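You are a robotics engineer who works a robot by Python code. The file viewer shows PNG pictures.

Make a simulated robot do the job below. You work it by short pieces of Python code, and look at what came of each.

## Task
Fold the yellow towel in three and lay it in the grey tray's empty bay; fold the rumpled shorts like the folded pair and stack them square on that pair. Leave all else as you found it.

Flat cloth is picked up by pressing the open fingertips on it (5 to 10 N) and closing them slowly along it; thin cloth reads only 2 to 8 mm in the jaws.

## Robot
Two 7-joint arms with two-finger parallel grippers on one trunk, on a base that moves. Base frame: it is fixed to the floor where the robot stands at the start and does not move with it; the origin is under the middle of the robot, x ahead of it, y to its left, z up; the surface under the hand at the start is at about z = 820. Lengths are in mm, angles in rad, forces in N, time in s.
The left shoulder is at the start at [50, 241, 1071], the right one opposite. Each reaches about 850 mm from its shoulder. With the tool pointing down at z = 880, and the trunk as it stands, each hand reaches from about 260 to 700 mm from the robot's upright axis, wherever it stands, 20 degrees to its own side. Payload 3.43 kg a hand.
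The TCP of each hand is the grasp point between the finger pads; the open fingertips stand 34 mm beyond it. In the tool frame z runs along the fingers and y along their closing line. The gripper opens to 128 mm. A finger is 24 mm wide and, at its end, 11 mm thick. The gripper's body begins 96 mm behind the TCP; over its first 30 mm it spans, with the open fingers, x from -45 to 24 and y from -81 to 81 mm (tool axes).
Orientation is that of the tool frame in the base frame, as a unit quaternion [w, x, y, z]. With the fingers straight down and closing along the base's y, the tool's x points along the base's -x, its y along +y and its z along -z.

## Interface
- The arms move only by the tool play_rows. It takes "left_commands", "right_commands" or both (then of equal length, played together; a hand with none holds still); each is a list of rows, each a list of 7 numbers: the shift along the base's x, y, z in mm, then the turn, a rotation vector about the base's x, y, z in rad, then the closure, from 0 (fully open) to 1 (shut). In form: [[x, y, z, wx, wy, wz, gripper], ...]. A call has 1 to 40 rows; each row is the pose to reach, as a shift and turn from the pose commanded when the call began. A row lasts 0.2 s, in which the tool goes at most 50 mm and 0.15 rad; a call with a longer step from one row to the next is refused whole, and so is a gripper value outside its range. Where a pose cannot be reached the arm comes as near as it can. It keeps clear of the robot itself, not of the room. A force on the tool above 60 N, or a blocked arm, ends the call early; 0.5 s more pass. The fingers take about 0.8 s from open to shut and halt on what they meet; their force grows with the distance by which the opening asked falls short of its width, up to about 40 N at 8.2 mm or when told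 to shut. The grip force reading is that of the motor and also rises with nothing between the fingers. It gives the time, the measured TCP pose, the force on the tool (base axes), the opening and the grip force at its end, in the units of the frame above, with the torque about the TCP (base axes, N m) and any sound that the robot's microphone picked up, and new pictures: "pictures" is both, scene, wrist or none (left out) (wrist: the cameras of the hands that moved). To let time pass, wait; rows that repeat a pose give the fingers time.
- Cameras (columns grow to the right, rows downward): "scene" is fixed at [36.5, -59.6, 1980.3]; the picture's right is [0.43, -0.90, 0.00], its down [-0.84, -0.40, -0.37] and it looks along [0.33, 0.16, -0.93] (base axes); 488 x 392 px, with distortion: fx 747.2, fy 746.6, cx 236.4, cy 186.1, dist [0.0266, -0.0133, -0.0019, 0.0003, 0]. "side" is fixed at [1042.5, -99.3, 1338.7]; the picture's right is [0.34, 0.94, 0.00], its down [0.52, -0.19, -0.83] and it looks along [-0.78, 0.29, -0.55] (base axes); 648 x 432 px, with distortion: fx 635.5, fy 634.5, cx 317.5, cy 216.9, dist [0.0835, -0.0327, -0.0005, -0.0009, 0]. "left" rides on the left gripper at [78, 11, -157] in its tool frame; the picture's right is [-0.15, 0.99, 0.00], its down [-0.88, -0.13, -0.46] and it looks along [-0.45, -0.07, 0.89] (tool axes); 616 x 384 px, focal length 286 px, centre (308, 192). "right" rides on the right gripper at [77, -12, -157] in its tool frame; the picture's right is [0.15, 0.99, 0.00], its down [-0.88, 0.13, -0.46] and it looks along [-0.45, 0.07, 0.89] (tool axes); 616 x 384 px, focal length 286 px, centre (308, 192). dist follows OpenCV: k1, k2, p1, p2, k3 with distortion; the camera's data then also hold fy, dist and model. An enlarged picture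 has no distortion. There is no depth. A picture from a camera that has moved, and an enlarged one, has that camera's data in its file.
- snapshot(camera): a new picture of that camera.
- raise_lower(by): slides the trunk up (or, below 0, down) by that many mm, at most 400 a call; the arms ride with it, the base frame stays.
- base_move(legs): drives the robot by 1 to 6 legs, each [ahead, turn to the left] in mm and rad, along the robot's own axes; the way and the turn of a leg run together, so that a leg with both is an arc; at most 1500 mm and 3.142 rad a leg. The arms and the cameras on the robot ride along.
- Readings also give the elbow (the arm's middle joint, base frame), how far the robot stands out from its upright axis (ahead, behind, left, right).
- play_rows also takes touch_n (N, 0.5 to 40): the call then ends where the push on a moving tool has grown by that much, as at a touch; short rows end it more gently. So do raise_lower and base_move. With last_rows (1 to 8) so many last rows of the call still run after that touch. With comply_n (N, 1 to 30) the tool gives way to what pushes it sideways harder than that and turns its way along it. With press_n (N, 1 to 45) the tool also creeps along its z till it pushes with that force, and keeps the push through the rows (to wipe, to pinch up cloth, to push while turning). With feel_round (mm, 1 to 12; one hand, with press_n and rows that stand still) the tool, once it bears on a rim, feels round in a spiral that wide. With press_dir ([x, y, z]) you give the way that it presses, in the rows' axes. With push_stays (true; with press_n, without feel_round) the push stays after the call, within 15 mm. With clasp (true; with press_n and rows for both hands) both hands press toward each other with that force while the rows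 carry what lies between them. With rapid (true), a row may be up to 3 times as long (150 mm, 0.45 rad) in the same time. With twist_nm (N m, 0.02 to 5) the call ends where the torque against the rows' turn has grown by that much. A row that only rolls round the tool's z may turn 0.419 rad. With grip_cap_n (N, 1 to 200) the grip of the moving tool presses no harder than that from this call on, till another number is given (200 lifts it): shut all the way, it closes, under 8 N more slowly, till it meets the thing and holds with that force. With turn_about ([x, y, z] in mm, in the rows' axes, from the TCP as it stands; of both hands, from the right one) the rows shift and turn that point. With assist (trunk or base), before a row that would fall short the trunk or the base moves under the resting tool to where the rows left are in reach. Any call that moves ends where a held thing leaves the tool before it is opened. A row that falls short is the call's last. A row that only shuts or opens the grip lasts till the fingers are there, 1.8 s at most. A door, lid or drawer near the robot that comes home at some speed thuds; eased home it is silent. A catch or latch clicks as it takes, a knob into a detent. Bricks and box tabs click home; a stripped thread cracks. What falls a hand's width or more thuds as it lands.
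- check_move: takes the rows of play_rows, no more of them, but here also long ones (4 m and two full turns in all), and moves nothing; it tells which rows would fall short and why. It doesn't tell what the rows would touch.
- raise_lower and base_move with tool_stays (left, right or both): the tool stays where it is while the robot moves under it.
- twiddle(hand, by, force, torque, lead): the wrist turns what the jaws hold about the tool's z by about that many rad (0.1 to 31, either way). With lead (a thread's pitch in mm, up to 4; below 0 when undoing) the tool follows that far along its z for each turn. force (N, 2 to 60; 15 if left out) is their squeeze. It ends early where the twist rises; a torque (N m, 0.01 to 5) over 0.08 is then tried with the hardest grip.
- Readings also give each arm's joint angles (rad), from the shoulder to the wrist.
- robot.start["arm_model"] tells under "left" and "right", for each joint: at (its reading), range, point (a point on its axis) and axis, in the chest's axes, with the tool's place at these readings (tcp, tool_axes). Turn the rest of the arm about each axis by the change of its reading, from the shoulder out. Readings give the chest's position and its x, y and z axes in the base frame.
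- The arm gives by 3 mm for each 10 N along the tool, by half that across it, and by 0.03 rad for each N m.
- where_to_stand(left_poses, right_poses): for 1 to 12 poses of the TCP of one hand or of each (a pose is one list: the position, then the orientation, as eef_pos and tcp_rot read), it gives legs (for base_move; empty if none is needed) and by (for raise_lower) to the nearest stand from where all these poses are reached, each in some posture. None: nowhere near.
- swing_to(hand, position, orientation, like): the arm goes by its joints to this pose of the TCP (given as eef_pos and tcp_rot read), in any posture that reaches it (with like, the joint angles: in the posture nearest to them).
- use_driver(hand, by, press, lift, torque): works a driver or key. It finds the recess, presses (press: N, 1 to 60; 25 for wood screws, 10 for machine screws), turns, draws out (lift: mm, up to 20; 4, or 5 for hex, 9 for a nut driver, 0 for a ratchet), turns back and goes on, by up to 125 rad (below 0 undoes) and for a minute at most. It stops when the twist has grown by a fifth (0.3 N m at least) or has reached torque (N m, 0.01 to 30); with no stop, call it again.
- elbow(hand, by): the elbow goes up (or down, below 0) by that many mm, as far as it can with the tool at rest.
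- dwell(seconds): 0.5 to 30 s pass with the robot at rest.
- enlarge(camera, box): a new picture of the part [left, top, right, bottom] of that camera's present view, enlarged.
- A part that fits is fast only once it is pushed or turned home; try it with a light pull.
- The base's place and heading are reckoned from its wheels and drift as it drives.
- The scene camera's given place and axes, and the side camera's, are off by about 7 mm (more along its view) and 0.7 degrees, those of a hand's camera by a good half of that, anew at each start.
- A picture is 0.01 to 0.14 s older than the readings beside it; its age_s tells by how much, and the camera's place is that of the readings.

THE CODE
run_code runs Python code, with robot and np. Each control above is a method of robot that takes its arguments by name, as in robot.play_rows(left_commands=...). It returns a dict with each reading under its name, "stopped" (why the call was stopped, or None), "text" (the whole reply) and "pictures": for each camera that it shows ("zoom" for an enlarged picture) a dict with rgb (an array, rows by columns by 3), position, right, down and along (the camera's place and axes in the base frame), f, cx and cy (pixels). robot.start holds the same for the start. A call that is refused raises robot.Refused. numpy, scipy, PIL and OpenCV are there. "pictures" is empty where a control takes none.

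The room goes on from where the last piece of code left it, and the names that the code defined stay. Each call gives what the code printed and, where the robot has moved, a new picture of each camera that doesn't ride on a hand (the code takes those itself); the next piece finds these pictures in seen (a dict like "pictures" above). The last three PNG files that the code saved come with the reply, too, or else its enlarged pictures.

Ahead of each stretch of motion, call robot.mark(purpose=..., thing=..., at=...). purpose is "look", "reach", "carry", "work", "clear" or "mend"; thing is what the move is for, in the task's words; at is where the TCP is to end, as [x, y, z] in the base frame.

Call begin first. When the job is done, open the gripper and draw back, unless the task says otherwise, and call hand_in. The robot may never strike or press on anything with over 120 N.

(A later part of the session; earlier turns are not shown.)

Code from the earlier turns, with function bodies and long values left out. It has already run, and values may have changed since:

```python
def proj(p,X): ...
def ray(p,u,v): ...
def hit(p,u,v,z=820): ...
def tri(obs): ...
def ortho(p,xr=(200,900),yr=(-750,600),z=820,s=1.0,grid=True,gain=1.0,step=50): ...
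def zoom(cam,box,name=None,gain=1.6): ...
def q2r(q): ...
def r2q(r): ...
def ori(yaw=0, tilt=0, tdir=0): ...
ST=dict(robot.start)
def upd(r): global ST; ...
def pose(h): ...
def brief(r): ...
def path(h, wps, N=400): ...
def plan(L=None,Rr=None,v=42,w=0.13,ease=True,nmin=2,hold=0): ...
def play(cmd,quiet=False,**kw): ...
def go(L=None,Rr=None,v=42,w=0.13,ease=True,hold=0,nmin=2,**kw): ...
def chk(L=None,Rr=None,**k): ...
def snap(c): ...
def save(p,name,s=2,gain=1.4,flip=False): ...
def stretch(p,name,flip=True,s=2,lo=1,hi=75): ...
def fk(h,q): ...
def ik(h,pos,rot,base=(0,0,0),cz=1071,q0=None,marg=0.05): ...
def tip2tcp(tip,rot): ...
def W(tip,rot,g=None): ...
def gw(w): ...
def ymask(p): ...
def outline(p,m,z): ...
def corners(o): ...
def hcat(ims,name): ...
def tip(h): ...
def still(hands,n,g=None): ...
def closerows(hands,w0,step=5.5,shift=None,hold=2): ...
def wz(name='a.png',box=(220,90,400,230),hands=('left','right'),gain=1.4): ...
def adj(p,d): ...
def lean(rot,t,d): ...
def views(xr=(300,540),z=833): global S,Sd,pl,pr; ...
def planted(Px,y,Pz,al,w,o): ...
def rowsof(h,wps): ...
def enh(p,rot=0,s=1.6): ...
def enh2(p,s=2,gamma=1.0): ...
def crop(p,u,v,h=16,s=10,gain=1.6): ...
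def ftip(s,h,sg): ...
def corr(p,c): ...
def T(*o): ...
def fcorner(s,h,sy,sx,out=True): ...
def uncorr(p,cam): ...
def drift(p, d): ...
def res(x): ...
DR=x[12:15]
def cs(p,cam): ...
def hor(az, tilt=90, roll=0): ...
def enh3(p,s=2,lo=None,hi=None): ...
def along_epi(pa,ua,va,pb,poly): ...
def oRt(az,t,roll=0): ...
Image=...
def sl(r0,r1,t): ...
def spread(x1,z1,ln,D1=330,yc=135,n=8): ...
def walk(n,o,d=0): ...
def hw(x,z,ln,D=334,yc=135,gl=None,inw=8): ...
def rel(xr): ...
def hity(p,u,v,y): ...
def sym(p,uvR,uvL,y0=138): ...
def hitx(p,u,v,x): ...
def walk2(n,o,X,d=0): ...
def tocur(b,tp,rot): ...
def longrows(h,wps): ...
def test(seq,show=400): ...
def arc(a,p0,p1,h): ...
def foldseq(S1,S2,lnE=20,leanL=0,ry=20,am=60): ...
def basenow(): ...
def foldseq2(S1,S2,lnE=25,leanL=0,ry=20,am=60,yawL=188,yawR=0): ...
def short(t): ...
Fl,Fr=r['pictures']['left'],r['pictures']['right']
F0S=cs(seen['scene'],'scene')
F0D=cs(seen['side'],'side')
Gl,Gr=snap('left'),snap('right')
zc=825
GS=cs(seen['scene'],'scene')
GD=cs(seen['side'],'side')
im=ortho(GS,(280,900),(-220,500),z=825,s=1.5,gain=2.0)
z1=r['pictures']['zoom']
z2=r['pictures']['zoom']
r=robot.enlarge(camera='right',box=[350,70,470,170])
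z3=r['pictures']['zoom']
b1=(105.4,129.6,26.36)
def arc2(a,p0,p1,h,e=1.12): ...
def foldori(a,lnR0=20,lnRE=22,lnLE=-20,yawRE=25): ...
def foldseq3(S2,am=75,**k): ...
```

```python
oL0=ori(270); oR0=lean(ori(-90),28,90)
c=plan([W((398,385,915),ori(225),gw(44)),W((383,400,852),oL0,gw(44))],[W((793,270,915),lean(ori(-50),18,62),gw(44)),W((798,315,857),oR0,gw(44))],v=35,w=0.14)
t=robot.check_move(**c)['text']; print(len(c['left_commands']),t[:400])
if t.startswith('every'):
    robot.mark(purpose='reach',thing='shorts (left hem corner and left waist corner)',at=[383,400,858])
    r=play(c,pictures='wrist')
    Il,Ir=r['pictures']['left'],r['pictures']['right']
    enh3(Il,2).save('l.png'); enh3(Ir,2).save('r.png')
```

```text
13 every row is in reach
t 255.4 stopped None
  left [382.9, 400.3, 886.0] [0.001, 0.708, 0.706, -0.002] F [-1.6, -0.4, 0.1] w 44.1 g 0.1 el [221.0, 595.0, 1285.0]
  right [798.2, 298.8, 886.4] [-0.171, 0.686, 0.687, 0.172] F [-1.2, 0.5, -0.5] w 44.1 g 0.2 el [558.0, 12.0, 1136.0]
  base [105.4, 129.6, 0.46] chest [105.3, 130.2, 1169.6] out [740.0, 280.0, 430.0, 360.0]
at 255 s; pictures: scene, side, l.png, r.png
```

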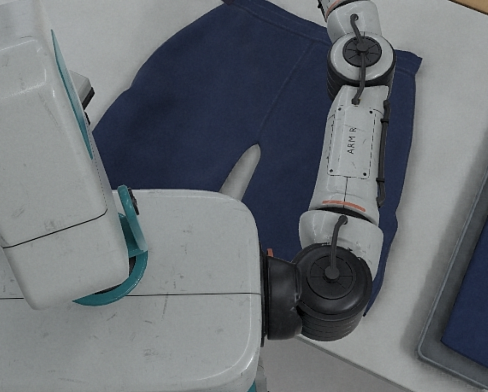

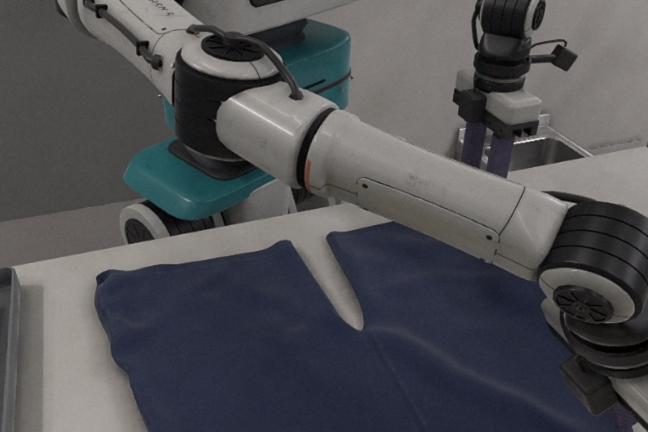

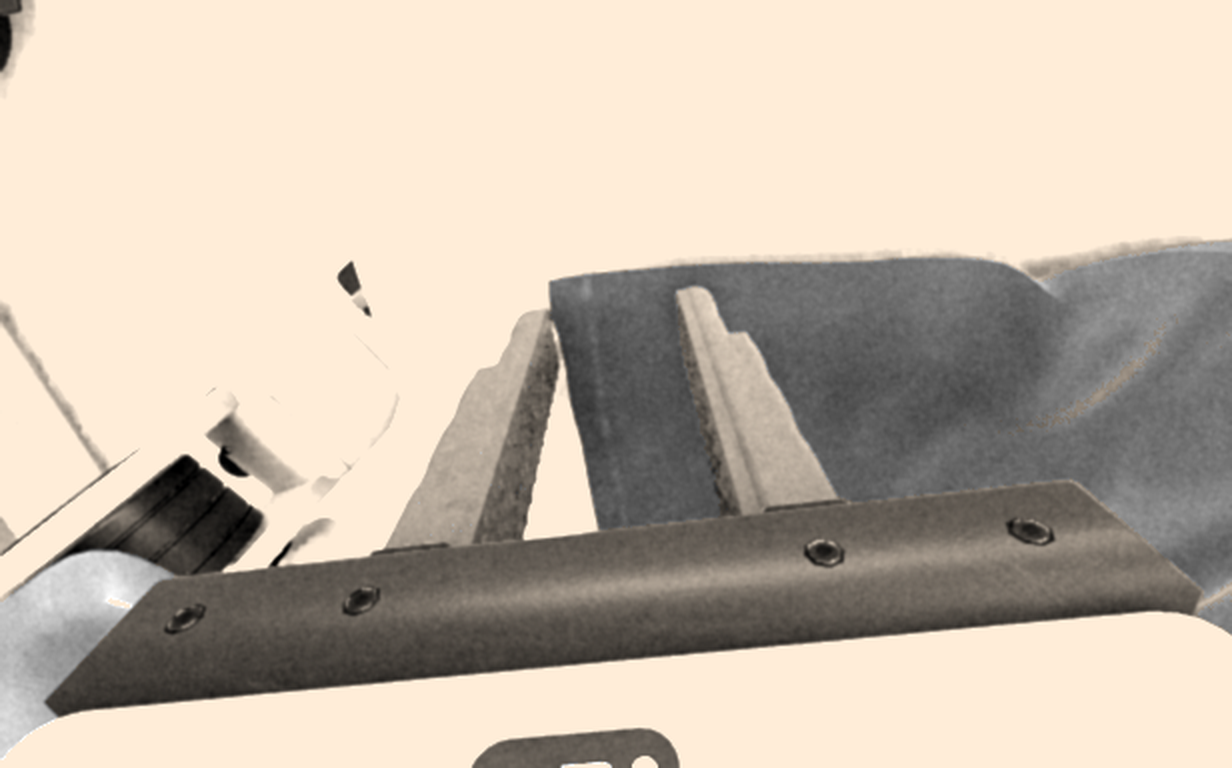

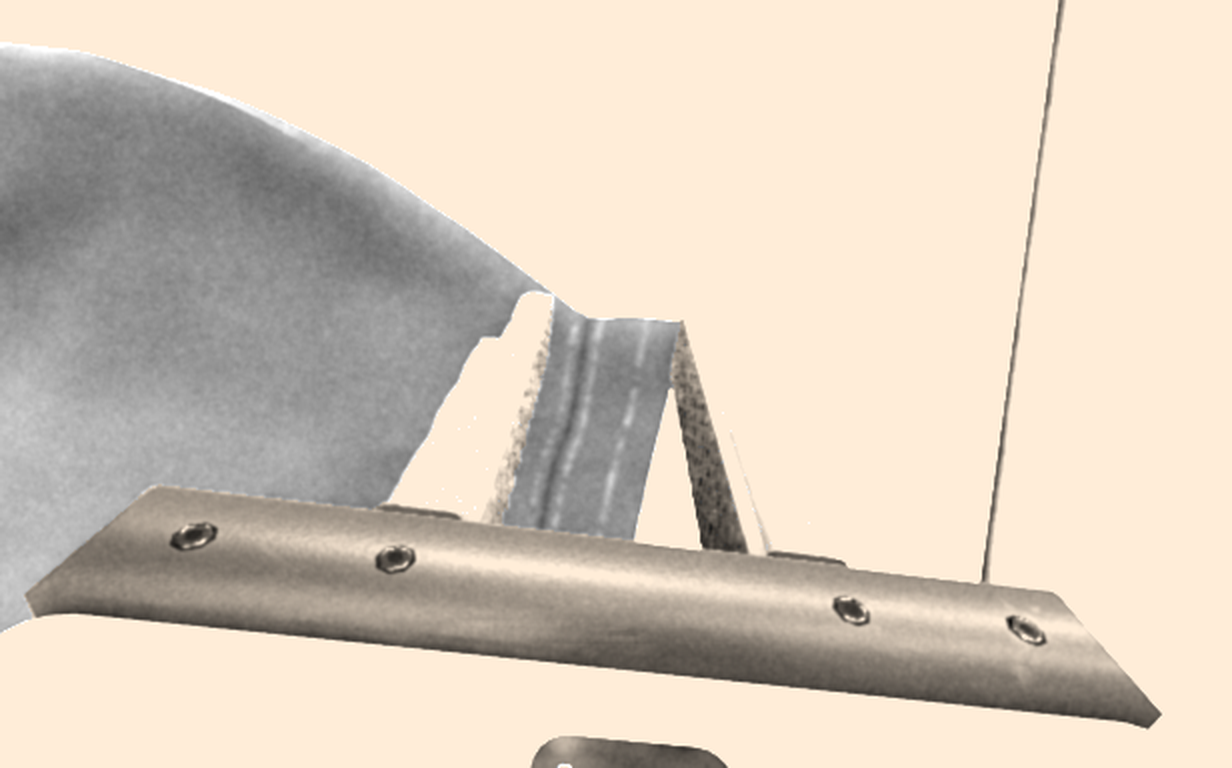

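```python
for n,uv in dict(corner=(550,282),hem2=(598,528),s1=(690,265),s2=(990,260),s3=(1230,240)).items(): print('L',n,hit(Il,uv[0]/2,uv[1]/2,824).round(1))
for n,uv in dict(corner=(683,321),band=(590,318),e2=(634,538),s1=(370,165),s2=(0,42)).items(): print('R',n,hit(Ir,uv[0]/2,uv[1]/2,824).round(1))
print(tri([(Ir,683/2,321/2),(Gr,(1543-924)/1.5,213/1.5)]))
```

```text
L corner [358.2 416.2 824. ]
L hem2 [356.4 289.7 824. ]
L s1 [413.3 414.9 824. ]
L s2 [527.8 399.9 824. ]
L s3 [616.4 394.4 824. ]
R corner [826.7 328.  824. ]
R band [787.8 323.8 824. ]
R e2 [817.9 235.2 824. ]
R s1 [691.  373.2 824. ]
R s2 [545.4 399.  824. ]
(array([827.5531422 , 327.98290512, 820.93424397]), [0.5, 0.5])
at 255 s; pictures: none, as the robot has not moved
```

```python
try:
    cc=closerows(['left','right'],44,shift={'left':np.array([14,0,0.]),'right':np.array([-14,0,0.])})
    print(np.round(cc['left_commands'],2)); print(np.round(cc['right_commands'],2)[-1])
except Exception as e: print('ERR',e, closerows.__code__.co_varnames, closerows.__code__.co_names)
c=plan([W((383,402,826.5),oL0,gw(44))],[W((801,318,832),oR0,gw(44))],v=14)
t=robot.check_move(**c)['text']; print(t[:300])
if t.startswith('every'):
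    robot.mark(purpose='reach',thing='shorts (left hem corner and left waist corner)',at=[383,402,858])
    r=play(c)
    r=play(still(['left','right'],4),press_n=8,press_dir=[0,0,-1])
    print(tip('left'),tip('right'))
```

```text
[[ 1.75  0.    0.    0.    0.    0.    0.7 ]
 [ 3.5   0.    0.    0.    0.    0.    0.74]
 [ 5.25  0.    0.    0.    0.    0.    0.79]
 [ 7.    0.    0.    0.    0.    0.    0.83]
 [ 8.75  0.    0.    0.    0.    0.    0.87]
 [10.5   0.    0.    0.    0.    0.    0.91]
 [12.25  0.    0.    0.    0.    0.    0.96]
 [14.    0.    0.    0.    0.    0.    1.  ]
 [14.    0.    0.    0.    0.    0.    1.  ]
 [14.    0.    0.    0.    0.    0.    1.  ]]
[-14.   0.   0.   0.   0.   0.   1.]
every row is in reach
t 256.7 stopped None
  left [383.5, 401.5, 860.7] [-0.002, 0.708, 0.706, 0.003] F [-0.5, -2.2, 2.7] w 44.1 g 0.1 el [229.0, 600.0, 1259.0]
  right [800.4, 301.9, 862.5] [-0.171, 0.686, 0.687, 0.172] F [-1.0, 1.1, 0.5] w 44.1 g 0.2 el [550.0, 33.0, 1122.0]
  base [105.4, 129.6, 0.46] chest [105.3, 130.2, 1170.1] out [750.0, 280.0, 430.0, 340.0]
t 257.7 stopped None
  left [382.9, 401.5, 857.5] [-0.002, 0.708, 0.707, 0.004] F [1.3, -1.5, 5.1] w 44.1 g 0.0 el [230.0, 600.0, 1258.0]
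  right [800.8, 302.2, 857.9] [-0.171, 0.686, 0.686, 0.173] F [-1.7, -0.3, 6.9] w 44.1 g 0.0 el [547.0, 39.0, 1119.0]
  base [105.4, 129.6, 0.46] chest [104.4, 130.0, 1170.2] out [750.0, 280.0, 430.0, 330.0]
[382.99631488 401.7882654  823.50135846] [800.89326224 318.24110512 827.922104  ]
at 258 s; pictures: scene, side
```

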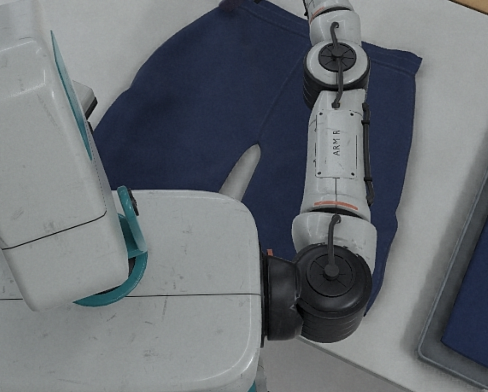

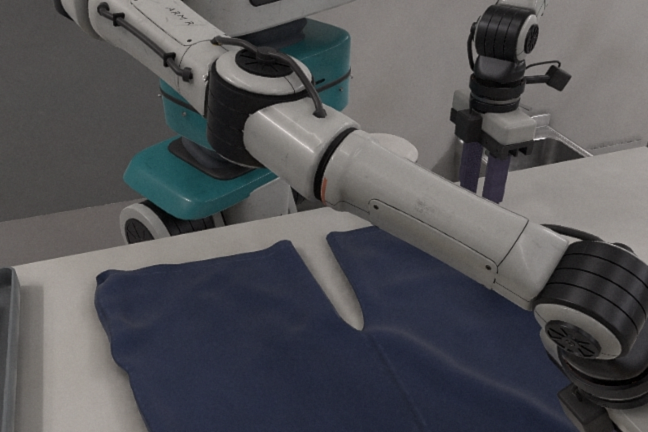

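```python
cc=closerows(['left','right'],44,shift={'left':np.array([16,0,0.]),'right':np.array([-16,0,0.])},hold=3)
r=play(cc,press_n=8,press_dir=[0,0,-1],pictures='wrist')
print(tip('left'),tip('right'))
Il,Ir=r['pictures']['left'],r['pictures']['right']
hcat([enh3(Il,1.5),enh3(Ir,1.5)],'h.png')
```

```text
t 260.1 stopped None
  left [397.9, 401.1, 857.1] [0.0, 0.707, 0.707, 0.0] F [-1.9, 0.0, 7.9] w 4.2 g 40.5 el [235.0, 597.0, 1253.0]
  right [786.6, 302.4, 858.5] [-0.171, 0.687, 0.684, 0.174] F [2.8, 1.2, 8.0] w 6.8 g 6.6 el [558.0, 4.0, 1123.0]
  base [105.4, 129.6, 0.46] chest [104.1, 129.8, 1170.1] out [730.0, 280.0, 430.0, 370.0]
[397.9 401.1 823.1] [786.77514725 318.49211261 828.54982078]
at 260 s; pictures: scene, side, h.png
```

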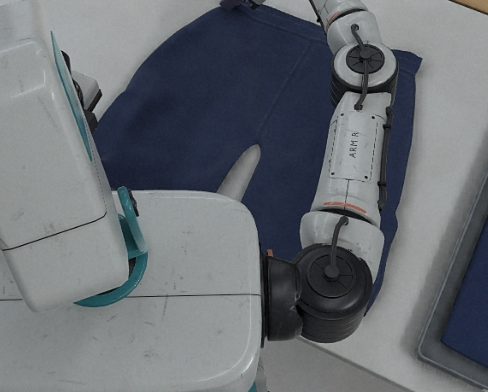

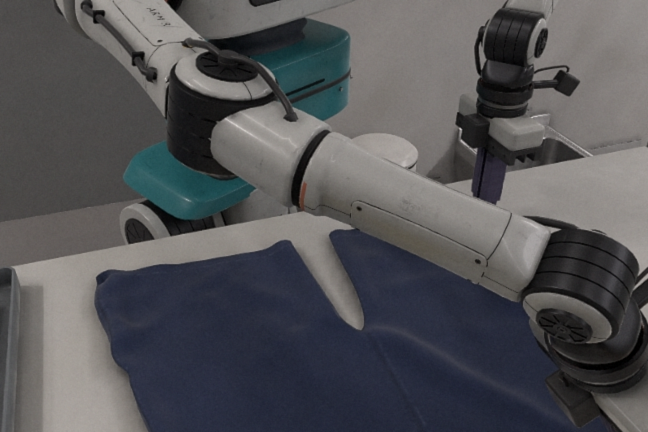

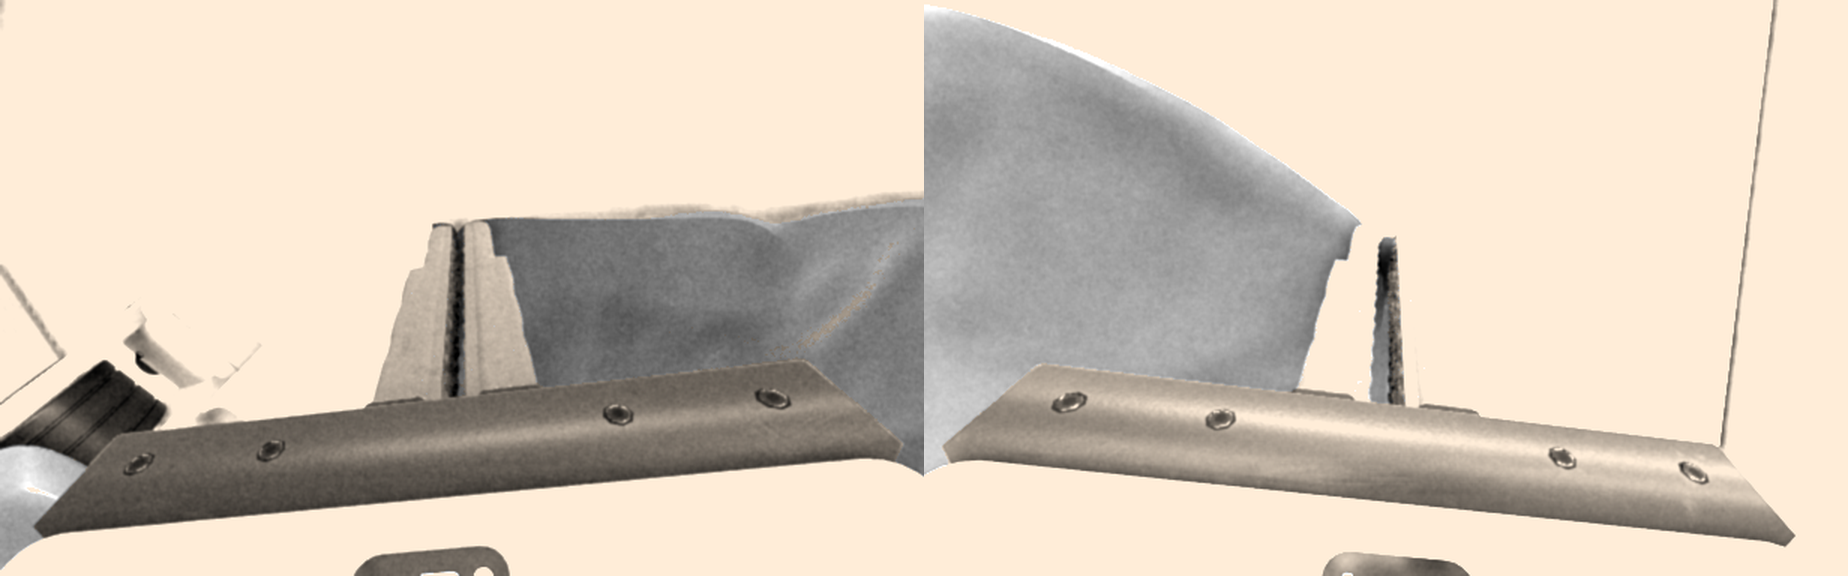

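```python
PL0=np.array([398,401,824.]); PL1=np.array([395,-114,837.]); PR0=np.array([787,318.5,829.]); PR1=np.array([785,-44,837.])
KK=dict(lnR0=28,lnRE=25,lnLE=-15,yawRE=22)
def fp(a):
    oL,oR=foldori(a,**KK); return (arc2(a,PL0,PL1,226),oL),(arc2(a,PR0,PR1,164),oR)
def seq4(S2,am):
    Sm=tuple((np.array(b1)+np.array(S2))/2)
    return [(S,)+fp(a) for a,S in [(am/3,b1),(am*2/3,b1),(am,b1),(am,Sm),(am,S2),(am+(180-am)/4,S2),(am+(180-am)*2/4,S2),(am+(180-am)*3/4,S2),(180,S2)]]
for S2 in [(92,126.5,-5),(97,128,-4)]:
  for am in (80,90):
    print(S2,am,short(test(seq4(S2,am),2000)))
am=85
aa=np.linspace(0,am,10)[1:]
c=plan([W(*fp(a)[0]) for a in aa],[W(*fp(a)[1]) for a in aa],v=30)
t=robot.check_move(**c)['text']; print(len(c['left_commands']),t[:300])
if t.startswith('every'):
    robot.mark(purpose='work',thing='shorts (fold leg on leg)',at=[396,160,1085])
    r=play(c,pictures='wrist')
    Il,Ir=r['pictures']['left'],r['pictures']['right']
    hcat([enh3(Il,1.5),enh3(Ir,1.5)],'h.png')
```

```text
(92, 126.5, -5) 80 OK
(92, 126.5, -5) 90 OK
(97, 128, -4) 80 OK
(97, 128, -4) 90 OK
14 every row is in reach
t 263.4 stopped None
  left [398.4, 162.8, 1086.4] [0.042, 0.998, 0.045, 0.003] F [1.3, -1.2, -0.3] w 4.2 g 39.7 el [289.0, 463.0, 1333.0]
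  right [769.5, 137.1, 1019.8] [0.148, 0.305, 0.912, 0.231] F [-1.9, 2.8, 0.8] w 4.2 g 40.0 el [528.0, -205.0, 1228.0]
  base [105.4, 129.6, 0.46] chest [105.4, 130.3, 1170.0] out [630.0, 280.0, 290.0, 560.0]
at 264 s; pictures: scene, side, h.png
```

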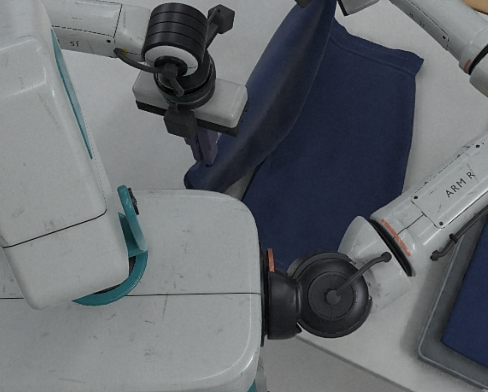

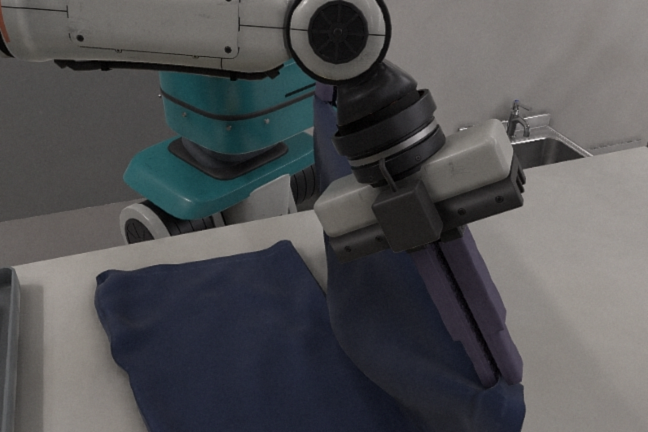

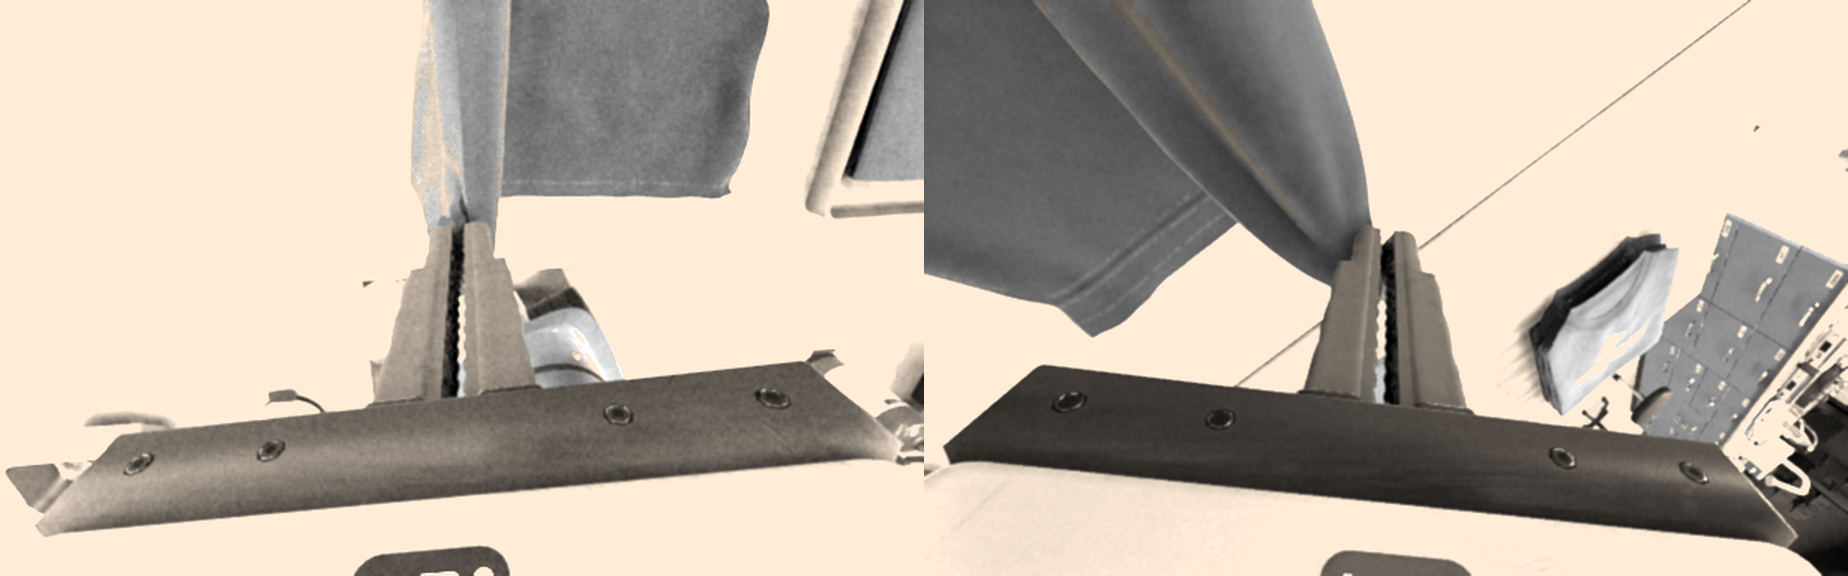

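```python
robot.mark(purpose='work',thing='shorts (fold leg on leg)',at=[395,-105,870])
r=robot.base_move(legs=[[-10,-0.53]],tool_stays='both'); upd(r); brief(r)
print(tip('left'),tip('right'))
Jl,Jr=snap('left'),snap('right')
hcat([enh3(Jl,1.5),enh3(Jr,1.5)],'h.png')
```

```text
t 269.4 stopped None
  left [399.0, 161.1, 1085.9] [0.044, 0.998, 0.042, 0.003] F [2.8, -0.2, 0.1] w 4.2 g 39.8 el [398.0, 482.0, 1338.0]
  right [770.3, 133.1, 1019.6] [0.147, 0.311, 0.91, 0.232] F [-0.4, 0.8, 1.1] w 4.2 g 39.8 el [436.0, -130.0, 1211.0]
  base [95.8, 127.5, -0.078] chest [96.0, 128.2, 1170.7] out [700.0, 280.0, 430.0, 300.0]
[ 399.32935052  158.12169723 1052.03229797] [784.29914022 144.34454788 990.72814145]
at 270 s; pictures: scene, side, h.png
```

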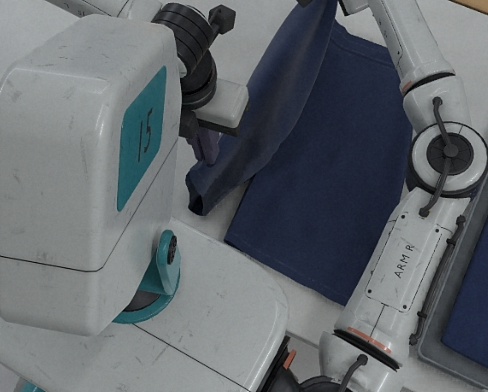

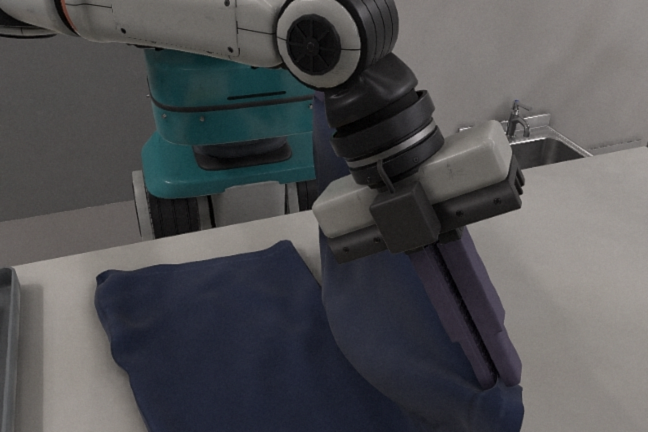

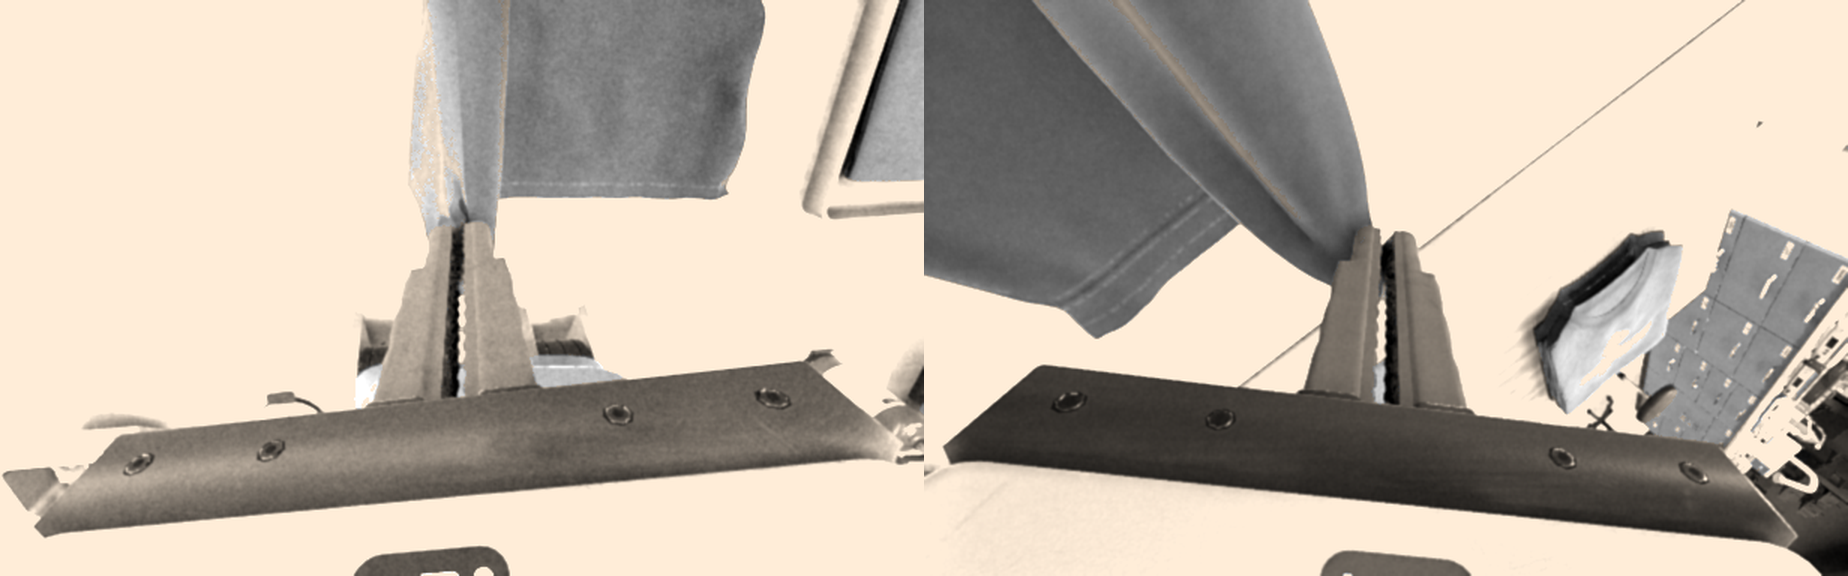

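```python
print('A',hit(Jr,(1097-924)/1.5,338/1.5,824).round(1),'Aband',hit(Jr,(1052-924)/1.5,304/1.5,824).round(1))
print('Rhem',hit(Jl,729/1.5,193/1.5,826).round(1),hit(Jl,520/1.5,197/1.5,824).round(1),hit(Jl,748/1.5,130/1.5,824).round(1),hit(Jl,764/1.5,20/1.5,824).round(1))
JS=cs(seen['scene'],'scene'); print('L inner',hit(JS,200,215,824).round(),'R inner',hit(JS,225,242,824).round())
aa=np.linspace(85,157,9)[1:]
c=plan([W(*fp(a)[0]) for a in aa],[W(*fp(a)[1]) for a in aa],v=28)
t=robot.check_move(**c)['text']; print(len(c['left_commands']),t[:300],fp(157)[0][0],fp(157)[1][0])
if t.startswith('every'):
    r=play(c,pictures='wrist')
    Kl,Kr=r['pictures']['left'],r['pictures']['right']
    hcat([enh3(Kl,1.5),enh3(Kr,1.5)],'h.png')
```

```text
A [824.2 -61.9 824. ] Aband [781.4 -54.9 824. ]
Rhem [ 347.8 -136.4  826. ] [361.5  83.  824. ] [ 409.  -143.4  824. ] [ 501.4 -135.3  824. ]
L inner [385. 177. 824.] R inner [361. 119. 824.]
13 every row is in reach [395.13289941 -91.1856018  915.31225995] [785.0885996  -27.94132166 893.89187508]
t 272.9 stopped None
  left [397.8, -84.0, 948.9] [0.086, 0.83, -0.547, 0.063] F [4.7, 0.6, -1.2] w 4.2 g 39.8 el [447.0, 256.0, 1236.0]
  right [768.3, -36.9, 923.2] [0.22, -0.064, 0.968, 0.106] F [-7.1, 0.6, 0.1] w 4.2 g 40.1 el [413.0, -241.0, 1168.0]
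  base [95.8, 127.6, -0.078] chest [96.0, 128.2, 1170.7] out [710.0, 280.0, 300.0, 410.0]
at 273 s; pictures: scene, side, h.png
```

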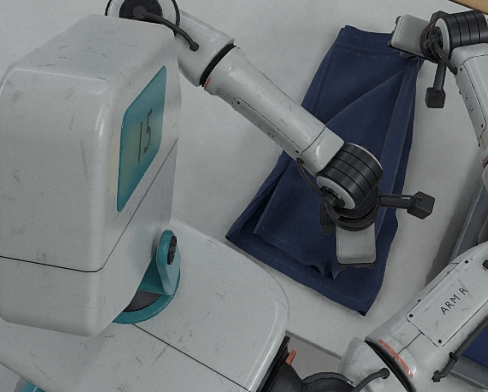

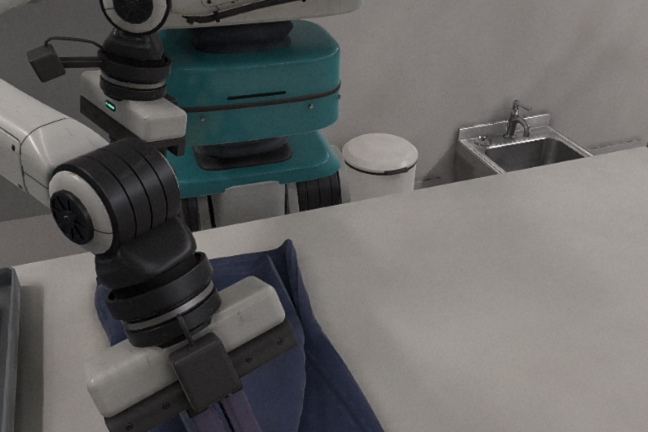

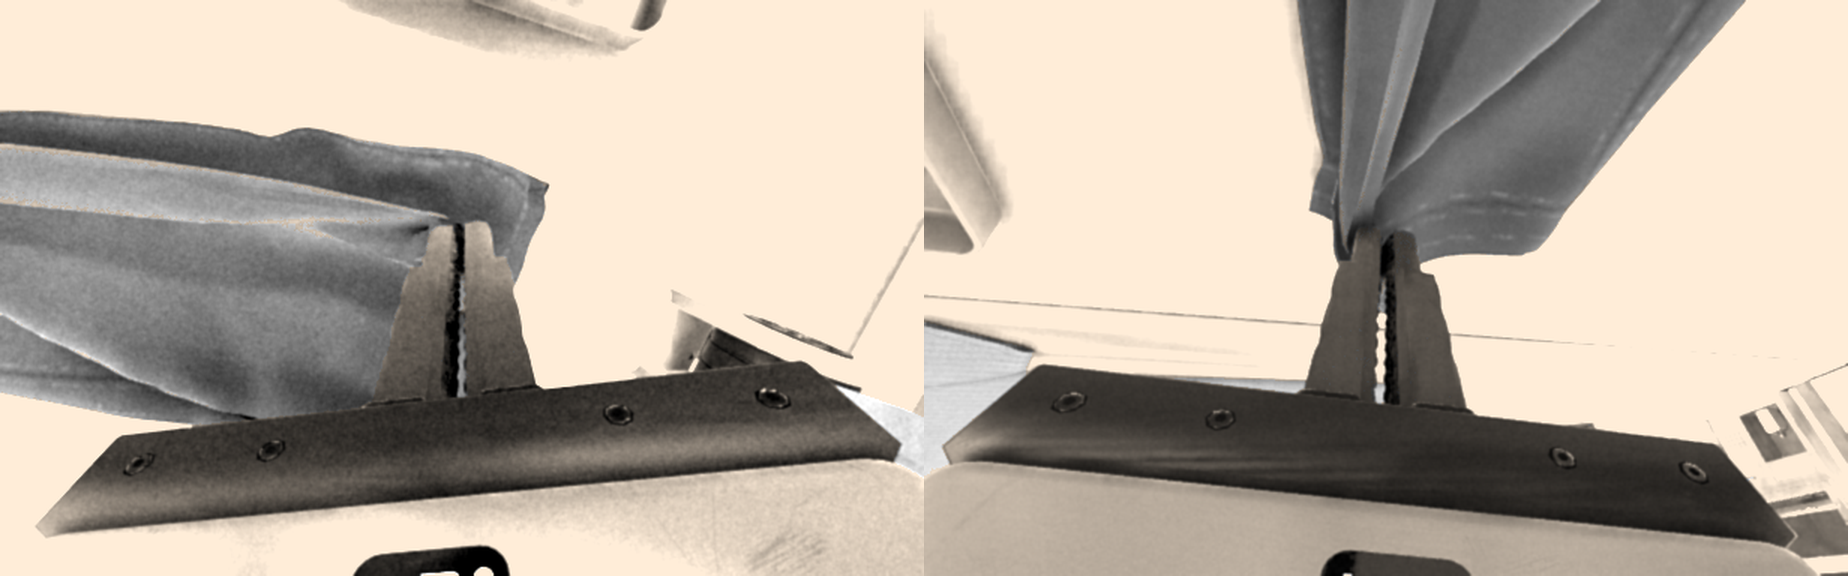

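```python
r=robot.enlarge(camera='scene',box=[210,10,450,330]); z1=r['pictures']['zoom']
r=robot.enlarge(camera='side',box=[80,210,400,432]); z2=r['pictures']['zoom']
enh3(z1,2.5).save('z1.png'); enh3(z2,2).save('z2.png')
hcat([enh3(Kl,2).crop((0,100,800,620)),enh3(Kr,2).crop((440,0,1140,520))],'h.png')
```

```text
at 273 s; pictures: z1.png, z2.png, h.png
```

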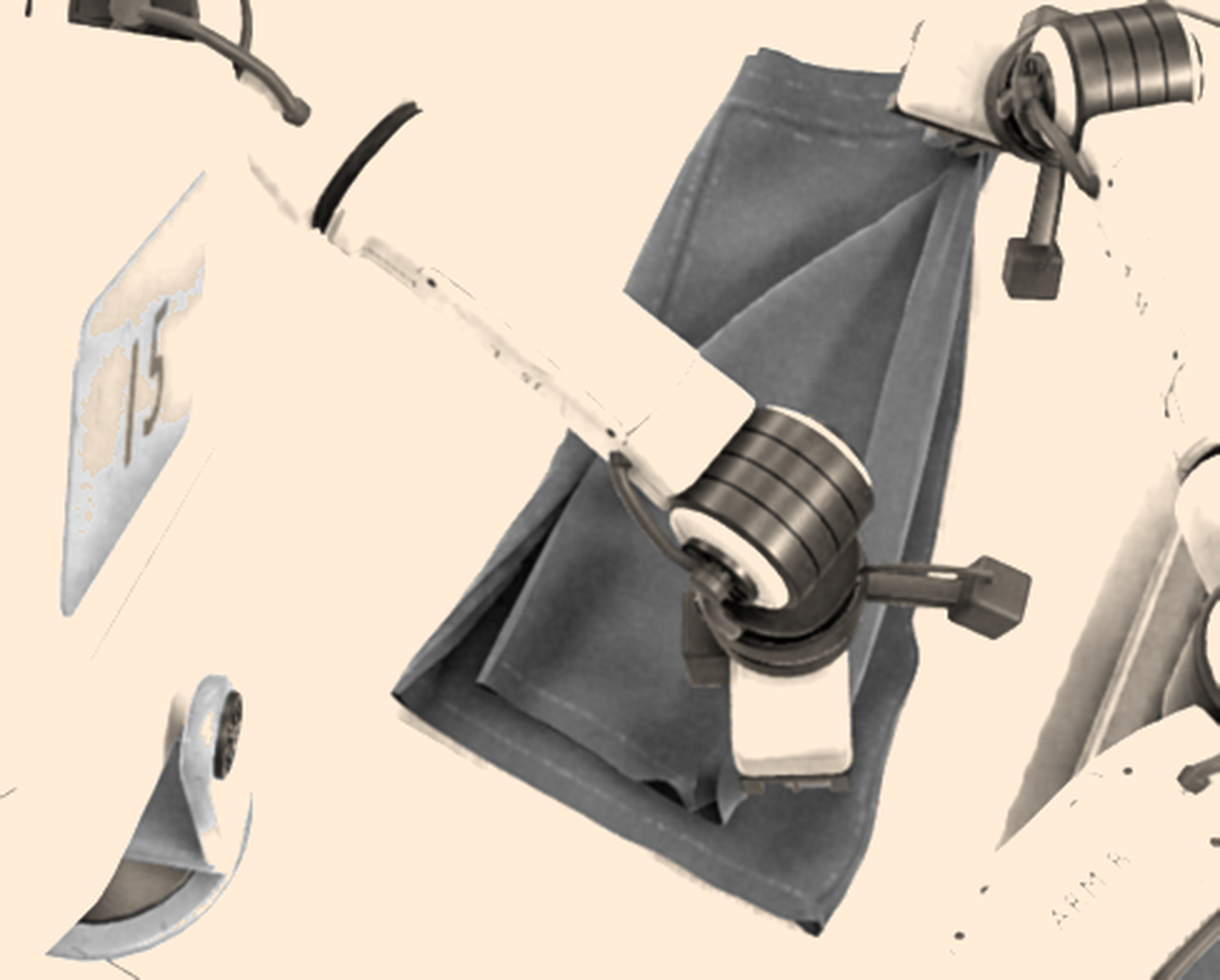

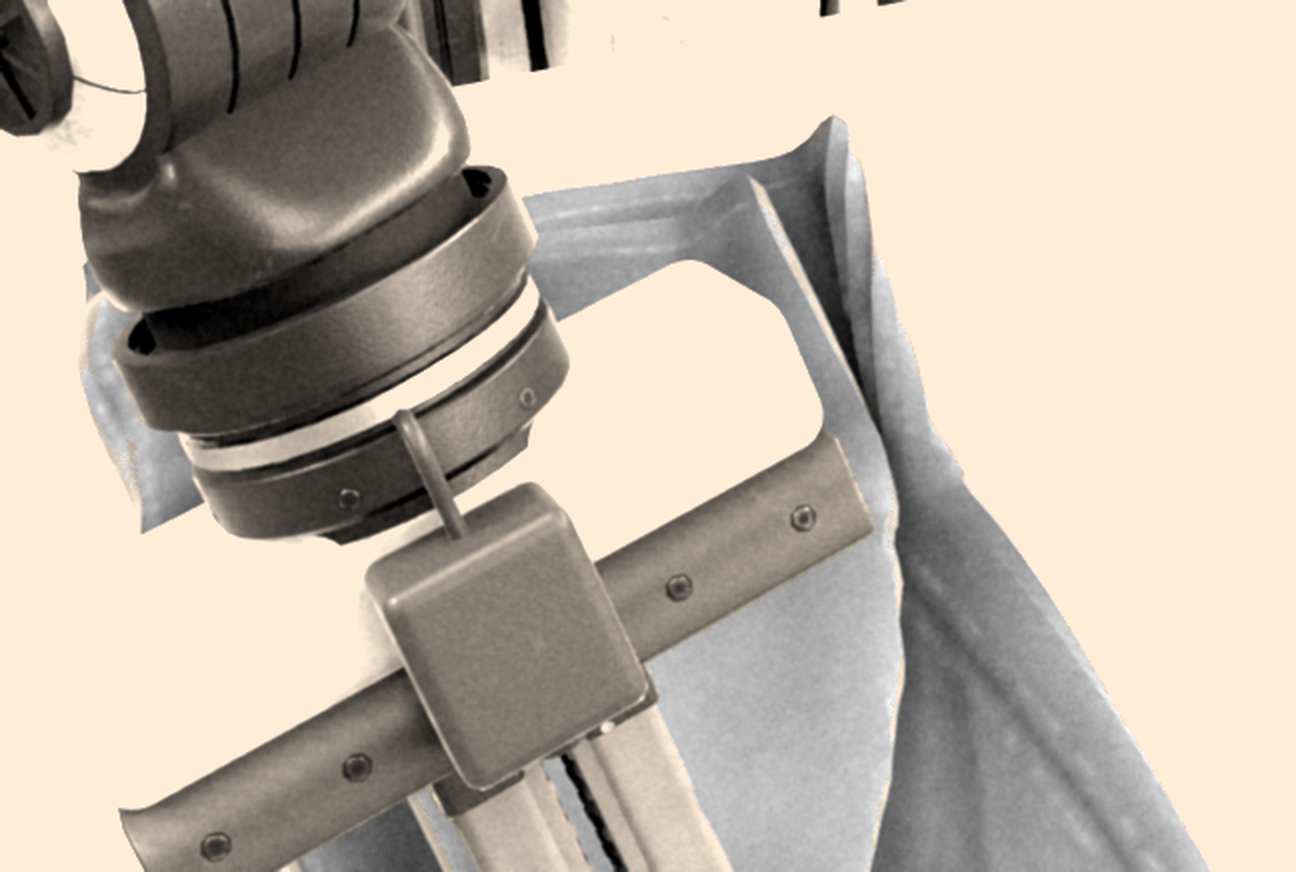

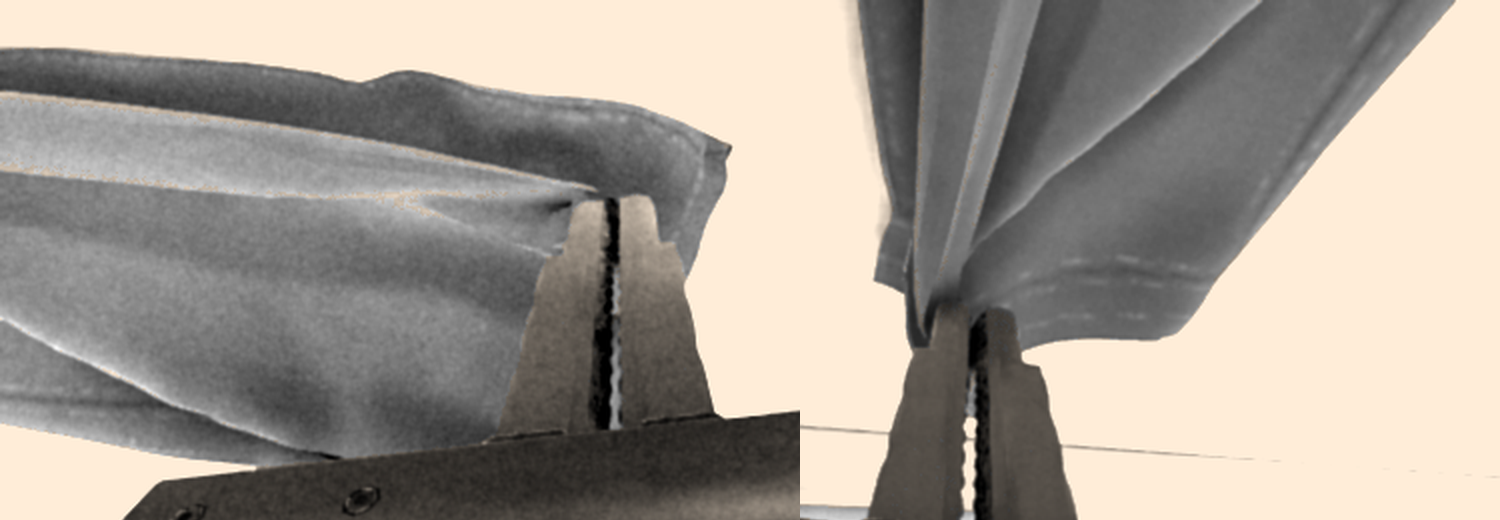

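```python
Z1=cs(z1,'scene'); Z2=cs(z2,'side')
print('L inner hem',tri([(Z1,483/2.5,680/2.5),(Z2,750/2,180/2)]))
print('R inner hem',tri([(Z1,395/2.5,692/2.5),(Z2,835/2,118/2)]))
def curve_tri(pA,ptsA,pB,ptsB):
    B=np.array(ptsB,float); ts=np.linspace(0,len(B)-1,300); Bi=np.c_[np.interp(ts,range(len(B)),B[:,0]),np.interp(ts,range(len(B)),B[:,1])]
    out=[]
    for a in ptsA:
        best=min((tri([(pA,*a),(pB,*b)]) for b in Bi[::2]),key=lambda x:x[1][0]); out.append(best); print(np.round(a),best[0].round(),best[1])
    return out
print('ridge scene/side')
_=curve_tri(Z1,np.array([(510,610),(540,540),(585,458),(700,350),(760,295)])/2.5,Z2,np.array([(750,180),(830,330),(885,440),(900,570),(897,700),(875,860)])/2)
print('ridge scene/left')
_=curve_tri(Z1,np.array([(540,540),(585,458),(700,350),(760,295)])/2.5,Kl,np.array([(0,420),(100,470),(200,510),(335,558)])/2)
print('ridge scene/right')
_=curve_tri(Z1,np.array([(700,350),(760,295),(830,250),(900,205)])/2.5,Kr,np.array([(970-800+440,250),(1100-800+440,135),(1260-800+440,0)])/2)
print('back seam'); 
_=curve_tri(Z1,np.array([(718,125),(690,210),(660,310)])/2.5,Z2,np.array([(910,590),(1020,720),(1130,850),(1250,1000)])/2)
print('fold edge',[hit(Z1,u/2.5,v/2.5,828).round() for u,v in [(755,52),(690,160),(625,290),(567,432),(480,560),(395,692)]])
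```

```text
L inner hem (array([391.91070731,  78.68331875, 838.5963673 ]), [0.6, 0.6])
R inner hem (array([366.41150848, 117.44412731, 837.06063246]), [1.4, 1.4])
ridge scene/side
[204. 244.] [439.  85. 823.] [0.0, 0.0]
[216. 216.] [487.  88. 814.] [0.0, 0.0]
[234. 183.] [529.  79. 845.] [2.0, 2.0]
[280. 140.] [560.  38. 958.] [0.0, 0.0]
[304. 118.] [658.  32. 853.] [0.1, 0.1]
ridge scene/left
[216. 216.] [501.  89. 814.] [13.7, 13.7]
[234. 183.] [539.  84. 822.] [0.1, 0.1]
[280. 140.] [617.  50. 846.] [0.0, 0.0]
[304. 118.] [661.  32. 849.] [0.2, 0.2]
ridge scene/right
[280. 140.] [671.  65. 775.] [18.9, 18.9]
[304. 118.] [672.  35. 835.] [4.0, 4.0]
[332. 100.] [697.   6. 861.] [0.1, 0.1]
[360.  82.] [736. -19. 868.] [0.1, 0.1]
back seam
[287.  50.] [742.  90. 864.] [3.1, 3.1]
[276.  84.] [698.  89. 843.] [0.1, 0.1]
[264. 124.] [636.  81. 834.] [0.0, 0.0]
fold edge [array([822.,  98., 828.]), array([737., 104., 828.]), array([643., 105., 828.]), array([547.,  99., 828.]), array([457., 111., 828.]), array([369., 120., 828.])]
at 273 s; pictures: none, as the robot has not moved
```

```python
oLn=pose('left')[1]; oRn=pose('right')[1]
oLt=lean(ori(125),-8,90); oRt_=lean(ori(0),29,30)
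Lw=[(398,-50,971),(400,30,1021),(401,110,1037),(401,152,1034)]; Rw=[(783,10,933),(783,70,967),(783,125,978),(783,162,973)]
ts=[.2,.5,.8,1]
c=plan([W(p,sl(oLn,oLt,t_)) for p,t_ in zip(Lw,ts)],[W(p,sl(oRn,oRt_,t_)) for p,t_ in zip(Rw,ts)],v=30)
t=robot.check_move(**c)['text']; print(len(c['left_commands']),t[:500])
if t.startswith('every'):
    robot.mark(purpose='mend',thing='shorts (fold rolled past the centre seam)',at=[401,156,1068])
    r=play(c,pictures='wrist')
    Kl,Kr=r['pictures']['left'],r['pictures']['right']
    hcat([enh3(Kl,1.5),enh3(Kr,1.5)],'h.png')
    r=robot.enlarge(camera='scene',box=[170,0,450,330]); z1=r['pictures']['zoom']
    enh3(z1,2.5).save('z1.png')
```

```text
12 every row is in reach
t 276.2 stopped None
  left [400.0, 156.1, 1067.5] [0.062, 0.884, -0.462, 0.031] F [4.4, -0.4, -1.1] w 4.2 g 40.6 el [420.0, 489.0, 1294.0]
  right [769.5, 154.7, 1003.2] [0.217, -0.001, 0.968, 0.127] F [-3.7, 0.2, 0.7] w 4.2 g 40.3 el [437.0, -92.0, 1203.0]
  base [95.8, 127.5, -0.078] chest [96.1, 128.1, 1169.8] out [700.0, 280.0, 440.0, 300.0]
at 277 s; pictures: scene, side, h.png, z1.png
```

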